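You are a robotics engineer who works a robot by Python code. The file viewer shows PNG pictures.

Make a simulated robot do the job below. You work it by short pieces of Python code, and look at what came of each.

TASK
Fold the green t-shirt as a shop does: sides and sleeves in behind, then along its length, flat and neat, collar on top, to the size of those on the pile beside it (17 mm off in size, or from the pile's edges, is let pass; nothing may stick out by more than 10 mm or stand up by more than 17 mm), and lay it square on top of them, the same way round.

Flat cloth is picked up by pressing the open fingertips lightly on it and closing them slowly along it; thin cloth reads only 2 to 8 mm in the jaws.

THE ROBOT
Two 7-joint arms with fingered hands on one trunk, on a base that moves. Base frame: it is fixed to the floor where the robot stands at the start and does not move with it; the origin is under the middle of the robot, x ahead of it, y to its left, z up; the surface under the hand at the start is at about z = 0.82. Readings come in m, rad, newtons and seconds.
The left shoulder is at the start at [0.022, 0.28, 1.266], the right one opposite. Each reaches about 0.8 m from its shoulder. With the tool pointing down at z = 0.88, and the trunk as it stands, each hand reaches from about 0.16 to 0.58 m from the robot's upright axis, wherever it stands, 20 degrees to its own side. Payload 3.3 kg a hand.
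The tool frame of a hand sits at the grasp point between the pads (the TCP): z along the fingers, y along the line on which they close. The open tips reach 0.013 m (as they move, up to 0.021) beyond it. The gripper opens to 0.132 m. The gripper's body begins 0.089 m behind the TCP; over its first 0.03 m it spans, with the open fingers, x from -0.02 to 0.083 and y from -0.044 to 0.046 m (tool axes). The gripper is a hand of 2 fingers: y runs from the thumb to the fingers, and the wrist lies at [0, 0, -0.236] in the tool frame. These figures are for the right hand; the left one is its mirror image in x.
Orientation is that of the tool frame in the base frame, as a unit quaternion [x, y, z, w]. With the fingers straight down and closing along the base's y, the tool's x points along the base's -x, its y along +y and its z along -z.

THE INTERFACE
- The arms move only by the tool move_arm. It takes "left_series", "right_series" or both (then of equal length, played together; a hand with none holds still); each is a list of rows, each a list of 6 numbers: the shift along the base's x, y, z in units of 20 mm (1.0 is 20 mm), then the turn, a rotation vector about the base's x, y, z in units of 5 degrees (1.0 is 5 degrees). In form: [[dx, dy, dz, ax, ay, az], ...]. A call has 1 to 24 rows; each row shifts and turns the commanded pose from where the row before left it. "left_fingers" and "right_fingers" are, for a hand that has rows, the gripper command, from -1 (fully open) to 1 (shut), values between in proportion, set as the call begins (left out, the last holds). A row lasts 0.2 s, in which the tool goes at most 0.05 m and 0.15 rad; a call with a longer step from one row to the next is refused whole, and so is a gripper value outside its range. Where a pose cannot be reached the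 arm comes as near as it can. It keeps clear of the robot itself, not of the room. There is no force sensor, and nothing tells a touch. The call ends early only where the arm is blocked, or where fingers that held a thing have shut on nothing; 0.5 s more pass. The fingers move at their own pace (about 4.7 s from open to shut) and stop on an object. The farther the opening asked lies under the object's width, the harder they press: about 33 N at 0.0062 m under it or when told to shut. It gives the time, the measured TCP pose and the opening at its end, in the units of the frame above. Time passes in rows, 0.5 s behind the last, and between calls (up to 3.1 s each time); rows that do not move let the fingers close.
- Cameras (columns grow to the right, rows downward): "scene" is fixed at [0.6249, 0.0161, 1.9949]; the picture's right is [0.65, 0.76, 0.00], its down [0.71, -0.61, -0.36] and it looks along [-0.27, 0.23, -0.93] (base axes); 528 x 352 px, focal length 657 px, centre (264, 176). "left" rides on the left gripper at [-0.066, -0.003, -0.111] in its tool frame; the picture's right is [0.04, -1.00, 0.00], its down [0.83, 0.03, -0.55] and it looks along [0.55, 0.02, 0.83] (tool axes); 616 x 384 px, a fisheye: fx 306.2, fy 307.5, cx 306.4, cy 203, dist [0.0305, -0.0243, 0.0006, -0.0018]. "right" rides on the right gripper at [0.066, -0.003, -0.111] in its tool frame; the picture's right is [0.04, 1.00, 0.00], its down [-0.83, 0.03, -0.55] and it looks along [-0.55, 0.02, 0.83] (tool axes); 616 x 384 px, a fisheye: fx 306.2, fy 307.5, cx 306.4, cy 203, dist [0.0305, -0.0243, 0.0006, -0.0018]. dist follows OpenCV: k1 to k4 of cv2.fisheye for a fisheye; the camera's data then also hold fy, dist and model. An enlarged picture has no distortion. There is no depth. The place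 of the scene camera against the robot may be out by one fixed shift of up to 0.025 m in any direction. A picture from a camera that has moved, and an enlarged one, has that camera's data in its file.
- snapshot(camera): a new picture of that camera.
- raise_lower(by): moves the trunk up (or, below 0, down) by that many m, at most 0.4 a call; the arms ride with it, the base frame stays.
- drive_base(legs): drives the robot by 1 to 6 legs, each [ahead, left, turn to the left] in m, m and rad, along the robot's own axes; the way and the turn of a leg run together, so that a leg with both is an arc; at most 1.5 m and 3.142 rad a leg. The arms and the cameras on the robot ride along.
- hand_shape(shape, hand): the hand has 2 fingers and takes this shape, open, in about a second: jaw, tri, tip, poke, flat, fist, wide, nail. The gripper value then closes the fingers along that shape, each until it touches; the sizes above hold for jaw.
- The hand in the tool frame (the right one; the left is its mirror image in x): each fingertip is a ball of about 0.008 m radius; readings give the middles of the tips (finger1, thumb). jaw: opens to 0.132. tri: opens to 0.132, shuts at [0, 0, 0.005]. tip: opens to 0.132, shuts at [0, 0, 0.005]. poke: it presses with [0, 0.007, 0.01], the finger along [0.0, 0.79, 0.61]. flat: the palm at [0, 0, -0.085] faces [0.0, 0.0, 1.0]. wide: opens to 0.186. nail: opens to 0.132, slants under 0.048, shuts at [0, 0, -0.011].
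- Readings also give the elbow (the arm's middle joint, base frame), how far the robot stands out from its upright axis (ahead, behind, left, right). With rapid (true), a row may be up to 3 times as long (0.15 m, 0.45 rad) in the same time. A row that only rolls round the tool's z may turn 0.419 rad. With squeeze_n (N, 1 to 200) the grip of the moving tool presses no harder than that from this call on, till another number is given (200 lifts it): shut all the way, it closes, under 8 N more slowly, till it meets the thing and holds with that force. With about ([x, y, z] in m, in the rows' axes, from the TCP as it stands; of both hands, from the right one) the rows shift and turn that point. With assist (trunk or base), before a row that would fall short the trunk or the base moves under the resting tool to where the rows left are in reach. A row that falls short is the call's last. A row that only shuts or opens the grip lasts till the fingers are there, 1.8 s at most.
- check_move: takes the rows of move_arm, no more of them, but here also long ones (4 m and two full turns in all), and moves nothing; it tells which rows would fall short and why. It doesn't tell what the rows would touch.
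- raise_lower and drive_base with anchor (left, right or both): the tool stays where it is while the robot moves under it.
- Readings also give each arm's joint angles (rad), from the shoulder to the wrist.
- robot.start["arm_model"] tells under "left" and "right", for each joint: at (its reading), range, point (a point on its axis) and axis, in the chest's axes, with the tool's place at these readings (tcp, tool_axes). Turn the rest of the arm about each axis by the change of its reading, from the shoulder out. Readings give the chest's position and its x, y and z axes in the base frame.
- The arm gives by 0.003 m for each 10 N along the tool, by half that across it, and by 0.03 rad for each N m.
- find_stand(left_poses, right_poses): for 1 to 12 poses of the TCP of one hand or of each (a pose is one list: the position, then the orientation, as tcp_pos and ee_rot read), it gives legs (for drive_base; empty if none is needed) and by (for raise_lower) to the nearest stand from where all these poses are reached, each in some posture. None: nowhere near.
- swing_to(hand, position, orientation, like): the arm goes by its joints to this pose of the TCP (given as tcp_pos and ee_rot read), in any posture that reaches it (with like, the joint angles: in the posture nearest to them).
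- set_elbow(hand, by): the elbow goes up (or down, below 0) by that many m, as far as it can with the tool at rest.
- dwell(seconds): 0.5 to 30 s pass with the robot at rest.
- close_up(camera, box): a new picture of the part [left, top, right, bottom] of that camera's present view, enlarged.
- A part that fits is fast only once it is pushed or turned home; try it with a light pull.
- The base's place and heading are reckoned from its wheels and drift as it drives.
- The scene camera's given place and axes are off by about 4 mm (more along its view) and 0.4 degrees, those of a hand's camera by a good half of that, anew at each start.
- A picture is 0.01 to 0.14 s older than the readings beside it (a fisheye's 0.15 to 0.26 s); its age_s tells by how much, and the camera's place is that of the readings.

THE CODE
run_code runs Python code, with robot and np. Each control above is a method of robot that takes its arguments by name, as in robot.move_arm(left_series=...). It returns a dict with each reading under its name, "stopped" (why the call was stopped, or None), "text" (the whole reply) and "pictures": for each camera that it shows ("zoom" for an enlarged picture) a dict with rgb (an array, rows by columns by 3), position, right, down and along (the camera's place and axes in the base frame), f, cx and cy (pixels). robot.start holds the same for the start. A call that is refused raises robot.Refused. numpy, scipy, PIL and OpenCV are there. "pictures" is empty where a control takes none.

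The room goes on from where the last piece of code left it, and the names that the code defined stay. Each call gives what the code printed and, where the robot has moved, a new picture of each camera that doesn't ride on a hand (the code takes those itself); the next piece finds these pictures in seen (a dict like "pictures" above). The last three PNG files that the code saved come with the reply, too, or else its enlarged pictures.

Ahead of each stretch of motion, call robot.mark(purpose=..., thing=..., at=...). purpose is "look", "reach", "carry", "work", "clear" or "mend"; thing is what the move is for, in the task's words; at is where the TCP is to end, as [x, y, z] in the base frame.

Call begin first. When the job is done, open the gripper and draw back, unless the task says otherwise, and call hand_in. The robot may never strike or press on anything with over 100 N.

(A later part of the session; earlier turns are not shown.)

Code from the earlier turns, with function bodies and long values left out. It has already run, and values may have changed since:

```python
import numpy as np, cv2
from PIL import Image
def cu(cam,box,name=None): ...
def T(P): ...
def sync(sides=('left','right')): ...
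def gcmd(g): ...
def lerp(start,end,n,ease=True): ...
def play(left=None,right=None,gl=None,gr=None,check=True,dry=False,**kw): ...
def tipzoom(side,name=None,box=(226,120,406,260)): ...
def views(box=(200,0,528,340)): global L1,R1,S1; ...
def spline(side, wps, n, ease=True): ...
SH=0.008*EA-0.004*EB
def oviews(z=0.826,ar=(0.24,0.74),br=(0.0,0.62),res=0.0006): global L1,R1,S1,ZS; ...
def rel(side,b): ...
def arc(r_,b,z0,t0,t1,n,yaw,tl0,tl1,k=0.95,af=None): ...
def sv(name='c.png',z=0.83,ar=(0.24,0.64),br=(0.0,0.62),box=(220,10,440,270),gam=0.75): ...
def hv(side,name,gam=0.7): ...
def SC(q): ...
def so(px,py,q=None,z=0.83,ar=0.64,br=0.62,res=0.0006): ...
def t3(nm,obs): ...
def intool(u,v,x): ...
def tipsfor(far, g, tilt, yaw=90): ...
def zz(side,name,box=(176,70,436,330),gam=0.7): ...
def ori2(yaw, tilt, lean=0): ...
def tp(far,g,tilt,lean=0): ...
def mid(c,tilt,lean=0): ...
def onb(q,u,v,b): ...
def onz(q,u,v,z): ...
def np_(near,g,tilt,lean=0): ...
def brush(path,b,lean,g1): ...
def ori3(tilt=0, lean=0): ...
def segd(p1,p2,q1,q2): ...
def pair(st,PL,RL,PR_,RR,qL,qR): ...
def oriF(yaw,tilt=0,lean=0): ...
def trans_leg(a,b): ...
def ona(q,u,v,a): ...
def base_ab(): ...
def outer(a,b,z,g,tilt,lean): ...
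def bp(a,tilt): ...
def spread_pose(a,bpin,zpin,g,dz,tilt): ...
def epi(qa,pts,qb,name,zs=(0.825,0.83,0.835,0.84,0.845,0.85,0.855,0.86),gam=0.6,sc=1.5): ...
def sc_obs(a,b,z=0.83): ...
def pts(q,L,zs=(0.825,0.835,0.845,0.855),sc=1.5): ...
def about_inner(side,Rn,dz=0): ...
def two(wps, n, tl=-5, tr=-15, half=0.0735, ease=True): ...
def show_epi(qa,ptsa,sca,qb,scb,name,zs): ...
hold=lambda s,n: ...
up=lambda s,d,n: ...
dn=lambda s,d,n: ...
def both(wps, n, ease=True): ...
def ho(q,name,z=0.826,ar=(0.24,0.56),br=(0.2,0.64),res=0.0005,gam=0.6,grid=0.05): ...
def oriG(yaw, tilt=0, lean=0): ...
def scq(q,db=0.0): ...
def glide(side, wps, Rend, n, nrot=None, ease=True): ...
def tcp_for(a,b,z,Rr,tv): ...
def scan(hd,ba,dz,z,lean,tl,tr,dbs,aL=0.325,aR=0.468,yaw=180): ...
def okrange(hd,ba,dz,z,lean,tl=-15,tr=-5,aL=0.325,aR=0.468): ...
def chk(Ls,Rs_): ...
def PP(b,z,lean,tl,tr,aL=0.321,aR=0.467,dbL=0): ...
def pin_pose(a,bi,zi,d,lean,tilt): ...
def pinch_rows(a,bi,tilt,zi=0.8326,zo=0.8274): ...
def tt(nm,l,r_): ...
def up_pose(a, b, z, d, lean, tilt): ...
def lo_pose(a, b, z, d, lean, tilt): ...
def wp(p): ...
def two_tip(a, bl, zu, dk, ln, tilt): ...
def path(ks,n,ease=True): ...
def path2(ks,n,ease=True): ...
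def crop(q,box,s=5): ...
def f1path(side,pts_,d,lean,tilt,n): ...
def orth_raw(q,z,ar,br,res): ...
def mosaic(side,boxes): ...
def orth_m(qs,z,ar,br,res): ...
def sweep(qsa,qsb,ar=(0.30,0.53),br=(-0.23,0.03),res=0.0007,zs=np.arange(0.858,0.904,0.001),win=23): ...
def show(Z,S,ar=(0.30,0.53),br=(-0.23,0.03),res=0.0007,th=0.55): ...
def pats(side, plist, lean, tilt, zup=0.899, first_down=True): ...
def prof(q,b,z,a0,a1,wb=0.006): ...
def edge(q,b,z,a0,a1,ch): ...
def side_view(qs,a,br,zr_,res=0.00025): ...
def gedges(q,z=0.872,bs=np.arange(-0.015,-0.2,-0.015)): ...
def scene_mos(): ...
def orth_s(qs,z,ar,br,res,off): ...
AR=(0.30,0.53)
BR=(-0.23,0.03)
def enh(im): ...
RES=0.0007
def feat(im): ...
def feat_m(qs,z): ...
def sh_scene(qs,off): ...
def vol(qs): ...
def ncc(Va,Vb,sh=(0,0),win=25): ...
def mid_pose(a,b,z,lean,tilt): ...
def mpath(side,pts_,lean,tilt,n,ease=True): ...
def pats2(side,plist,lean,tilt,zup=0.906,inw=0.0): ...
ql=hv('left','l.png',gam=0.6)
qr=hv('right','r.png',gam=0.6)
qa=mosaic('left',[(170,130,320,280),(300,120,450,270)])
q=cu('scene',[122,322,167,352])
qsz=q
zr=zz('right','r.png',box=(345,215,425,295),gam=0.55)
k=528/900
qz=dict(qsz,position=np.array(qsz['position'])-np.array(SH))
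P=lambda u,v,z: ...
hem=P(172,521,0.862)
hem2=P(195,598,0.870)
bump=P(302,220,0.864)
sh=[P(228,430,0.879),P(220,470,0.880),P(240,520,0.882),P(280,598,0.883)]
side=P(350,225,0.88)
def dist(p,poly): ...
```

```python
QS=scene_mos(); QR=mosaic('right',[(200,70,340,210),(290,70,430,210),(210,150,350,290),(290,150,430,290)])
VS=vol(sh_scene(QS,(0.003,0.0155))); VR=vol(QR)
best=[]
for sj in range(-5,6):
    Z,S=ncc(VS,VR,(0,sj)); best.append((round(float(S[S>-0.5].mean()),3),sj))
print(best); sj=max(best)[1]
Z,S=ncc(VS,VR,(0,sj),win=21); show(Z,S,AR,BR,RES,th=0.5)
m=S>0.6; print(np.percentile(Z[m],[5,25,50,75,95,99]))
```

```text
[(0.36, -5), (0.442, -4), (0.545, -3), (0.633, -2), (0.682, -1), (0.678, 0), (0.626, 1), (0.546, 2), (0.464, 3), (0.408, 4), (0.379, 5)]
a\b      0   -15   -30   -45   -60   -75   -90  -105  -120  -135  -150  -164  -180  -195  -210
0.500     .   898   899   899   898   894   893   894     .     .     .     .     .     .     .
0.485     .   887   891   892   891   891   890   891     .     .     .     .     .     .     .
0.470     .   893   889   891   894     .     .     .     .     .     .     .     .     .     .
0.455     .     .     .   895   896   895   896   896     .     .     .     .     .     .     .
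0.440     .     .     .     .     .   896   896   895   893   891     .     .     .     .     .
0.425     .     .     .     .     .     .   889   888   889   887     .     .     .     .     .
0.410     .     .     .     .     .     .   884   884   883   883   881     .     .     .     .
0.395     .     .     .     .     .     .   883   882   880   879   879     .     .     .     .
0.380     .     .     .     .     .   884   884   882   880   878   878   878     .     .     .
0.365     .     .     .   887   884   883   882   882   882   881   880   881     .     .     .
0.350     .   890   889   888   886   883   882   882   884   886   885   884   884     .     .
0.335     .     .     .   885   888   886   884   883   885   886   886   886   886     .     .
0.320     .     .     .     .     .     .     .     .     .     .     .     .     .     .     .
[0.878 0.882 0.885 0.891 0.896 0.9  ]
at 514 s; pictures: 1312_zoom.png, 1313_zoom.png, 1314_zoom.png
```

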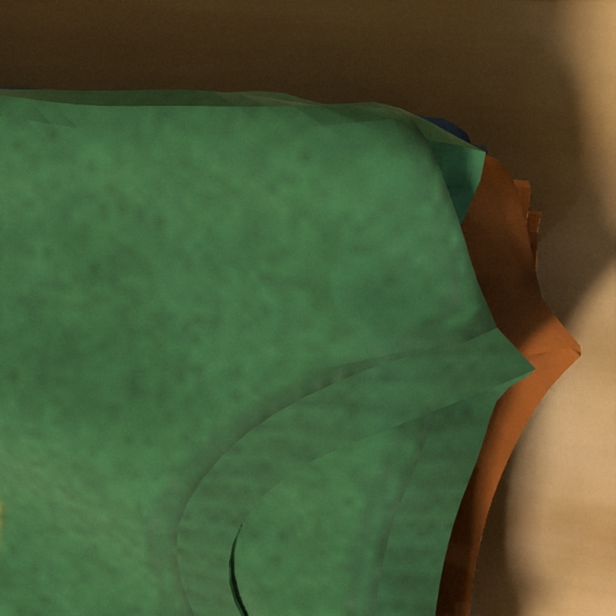

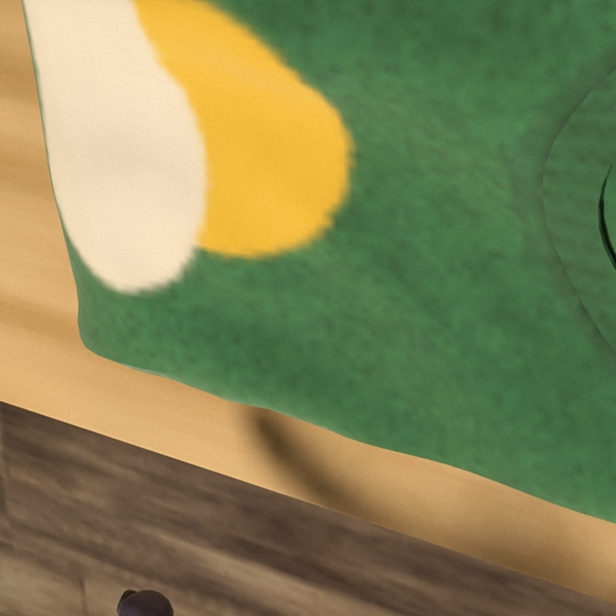

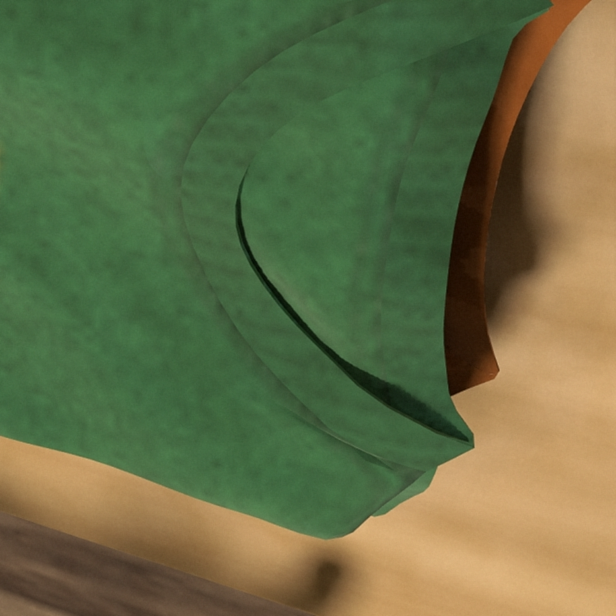

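```python
sync()
for tr_,tl_ in [((0.45,-0.31,1.07),(0.19,-0.09,0.98)),((0.47,-0.29,1.07),(0.20,-0.08,0.98)),((0.49,-0.26,1.08),(0.21,-0.07,0.98))]:
    R_=glide('right',[tr_],oriF(180,-10,12),8); L=glide('left',[tl_],oriF(180,-30,5),8)
    c=chk(L,R_); print(c)
    if c=='OK': break
if c=='OK':
    robot.mark(purpose='clear',thing='green t-shirt',at=[float(x) for x in R_[-1][0]])
    play(L,R_)
    gedges(cu('scene',[110,200,320,352]))
    hv('left','l.png',gam=0.7); hv('right','r.png',gam=0.7)
```

```text
OK
left abz [ 0.1895 -0.0894  0.9795] gap 0.131 z-> [ 0.5   0.07 -0.86] y-> [-0.   -1.   -0.09] q [ 1.78  0.67 -1.7   2.03 -1.03 -0.13  0.32] elbow [-0.16 -0.07  1.26]
right abz [ 0.4505 -0.3104  1.07  ] gap 0.1315 z-> [ 0.17  0.21 -0.96] y-> [ 0.   -0.98 -0.21] q [ 2.4   0.44 -1.99  2.1  -1.22  0.33 -0.52] elbow [ 0.51 -0.55  1.4 ]
base [ 0.068  -0.5303] head 57.57 chest [ 0.072 -0.52   1.214] t 515.8
  left meas-cmd [-0.0005  0.0006 -0.0005] tips [[0.1911, -0.1633, 0.969], [0.1915, -0.0154, 0.9819]] tool [[-0.0004, 0.0746, 0.0045], [-0.0005, -0.0739, 0.0044]]
  right meas-cmd [ 0.0005 -0.0004  0.    ] tips [[0.4523, -0.3818, 1.0498], [0.451, -0.2365, 1.0806]] tool [[0.0008, 0.0741, 0.0047], [-0.0004, -0.0744, 0.0054]]
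b       -15    -30    -45    -60    -75    -90   -105   -120   -135   -150   -165   -180   -195
near  328.0  324.2  324.0  321.4  320.4  320.4  320.4  320.8  321.8  322.4  322.2  319.6  322.0
far   507.2  507.6  508.6  509.4  509.4  510.0  510.6    nan    nan    nan    nan    nan    nan
at 516 s; pictures: scene, l.png, r.png
```

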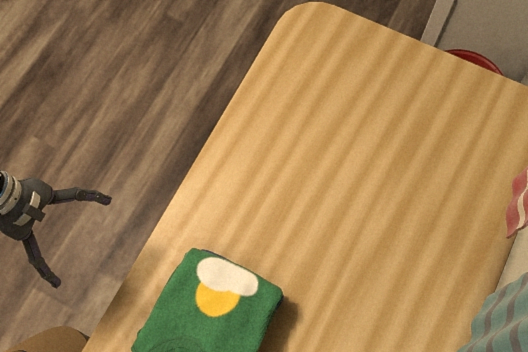

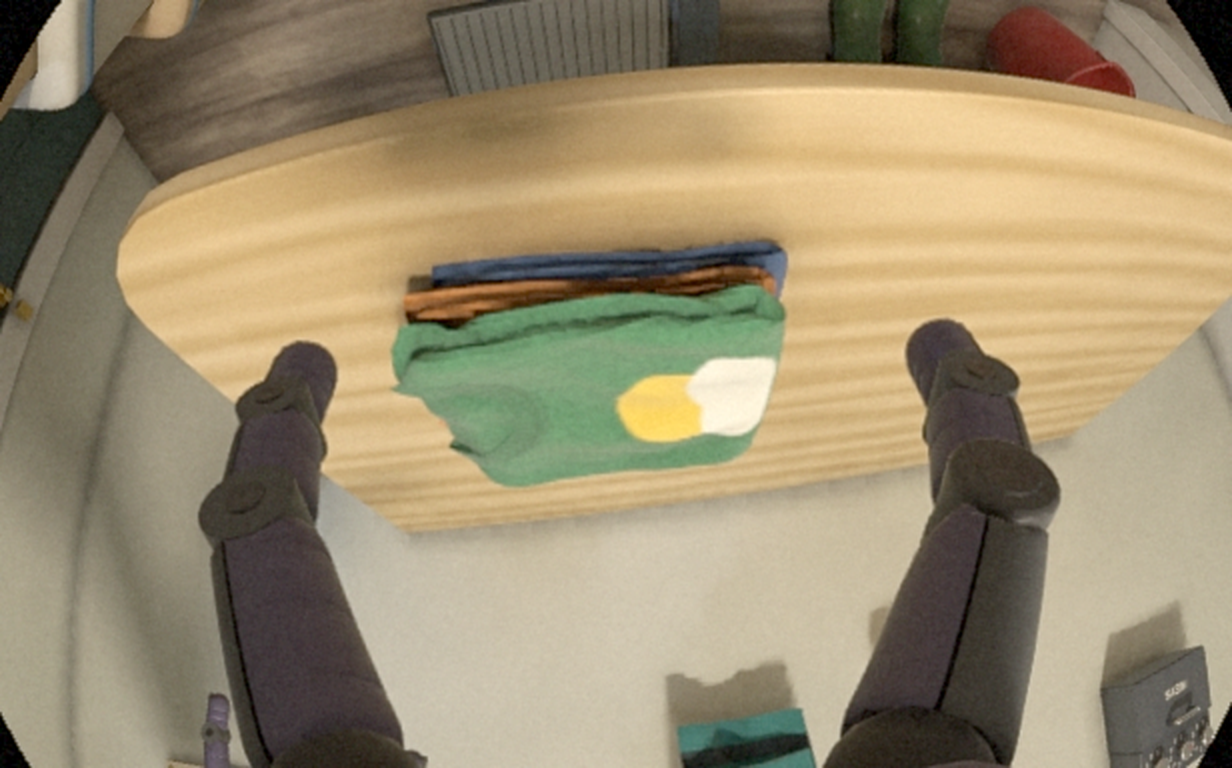

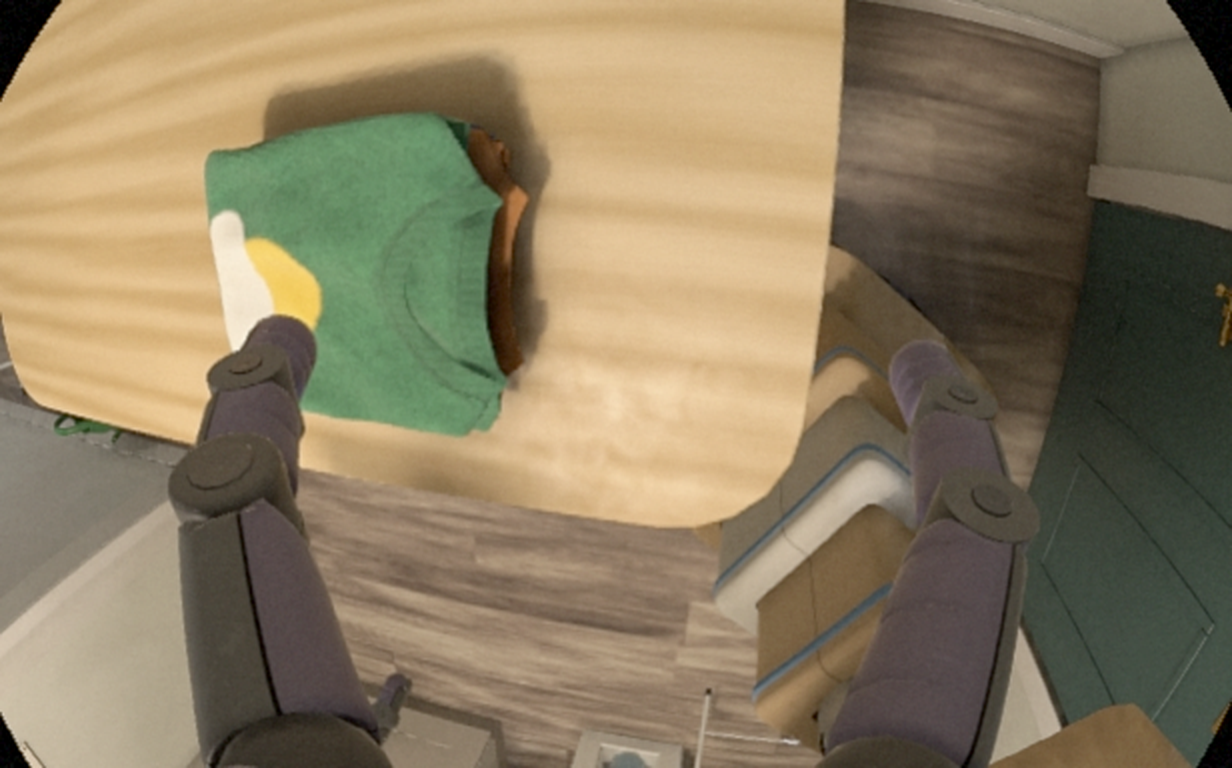

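Request:
hand_in()

```text
Handed in.
```

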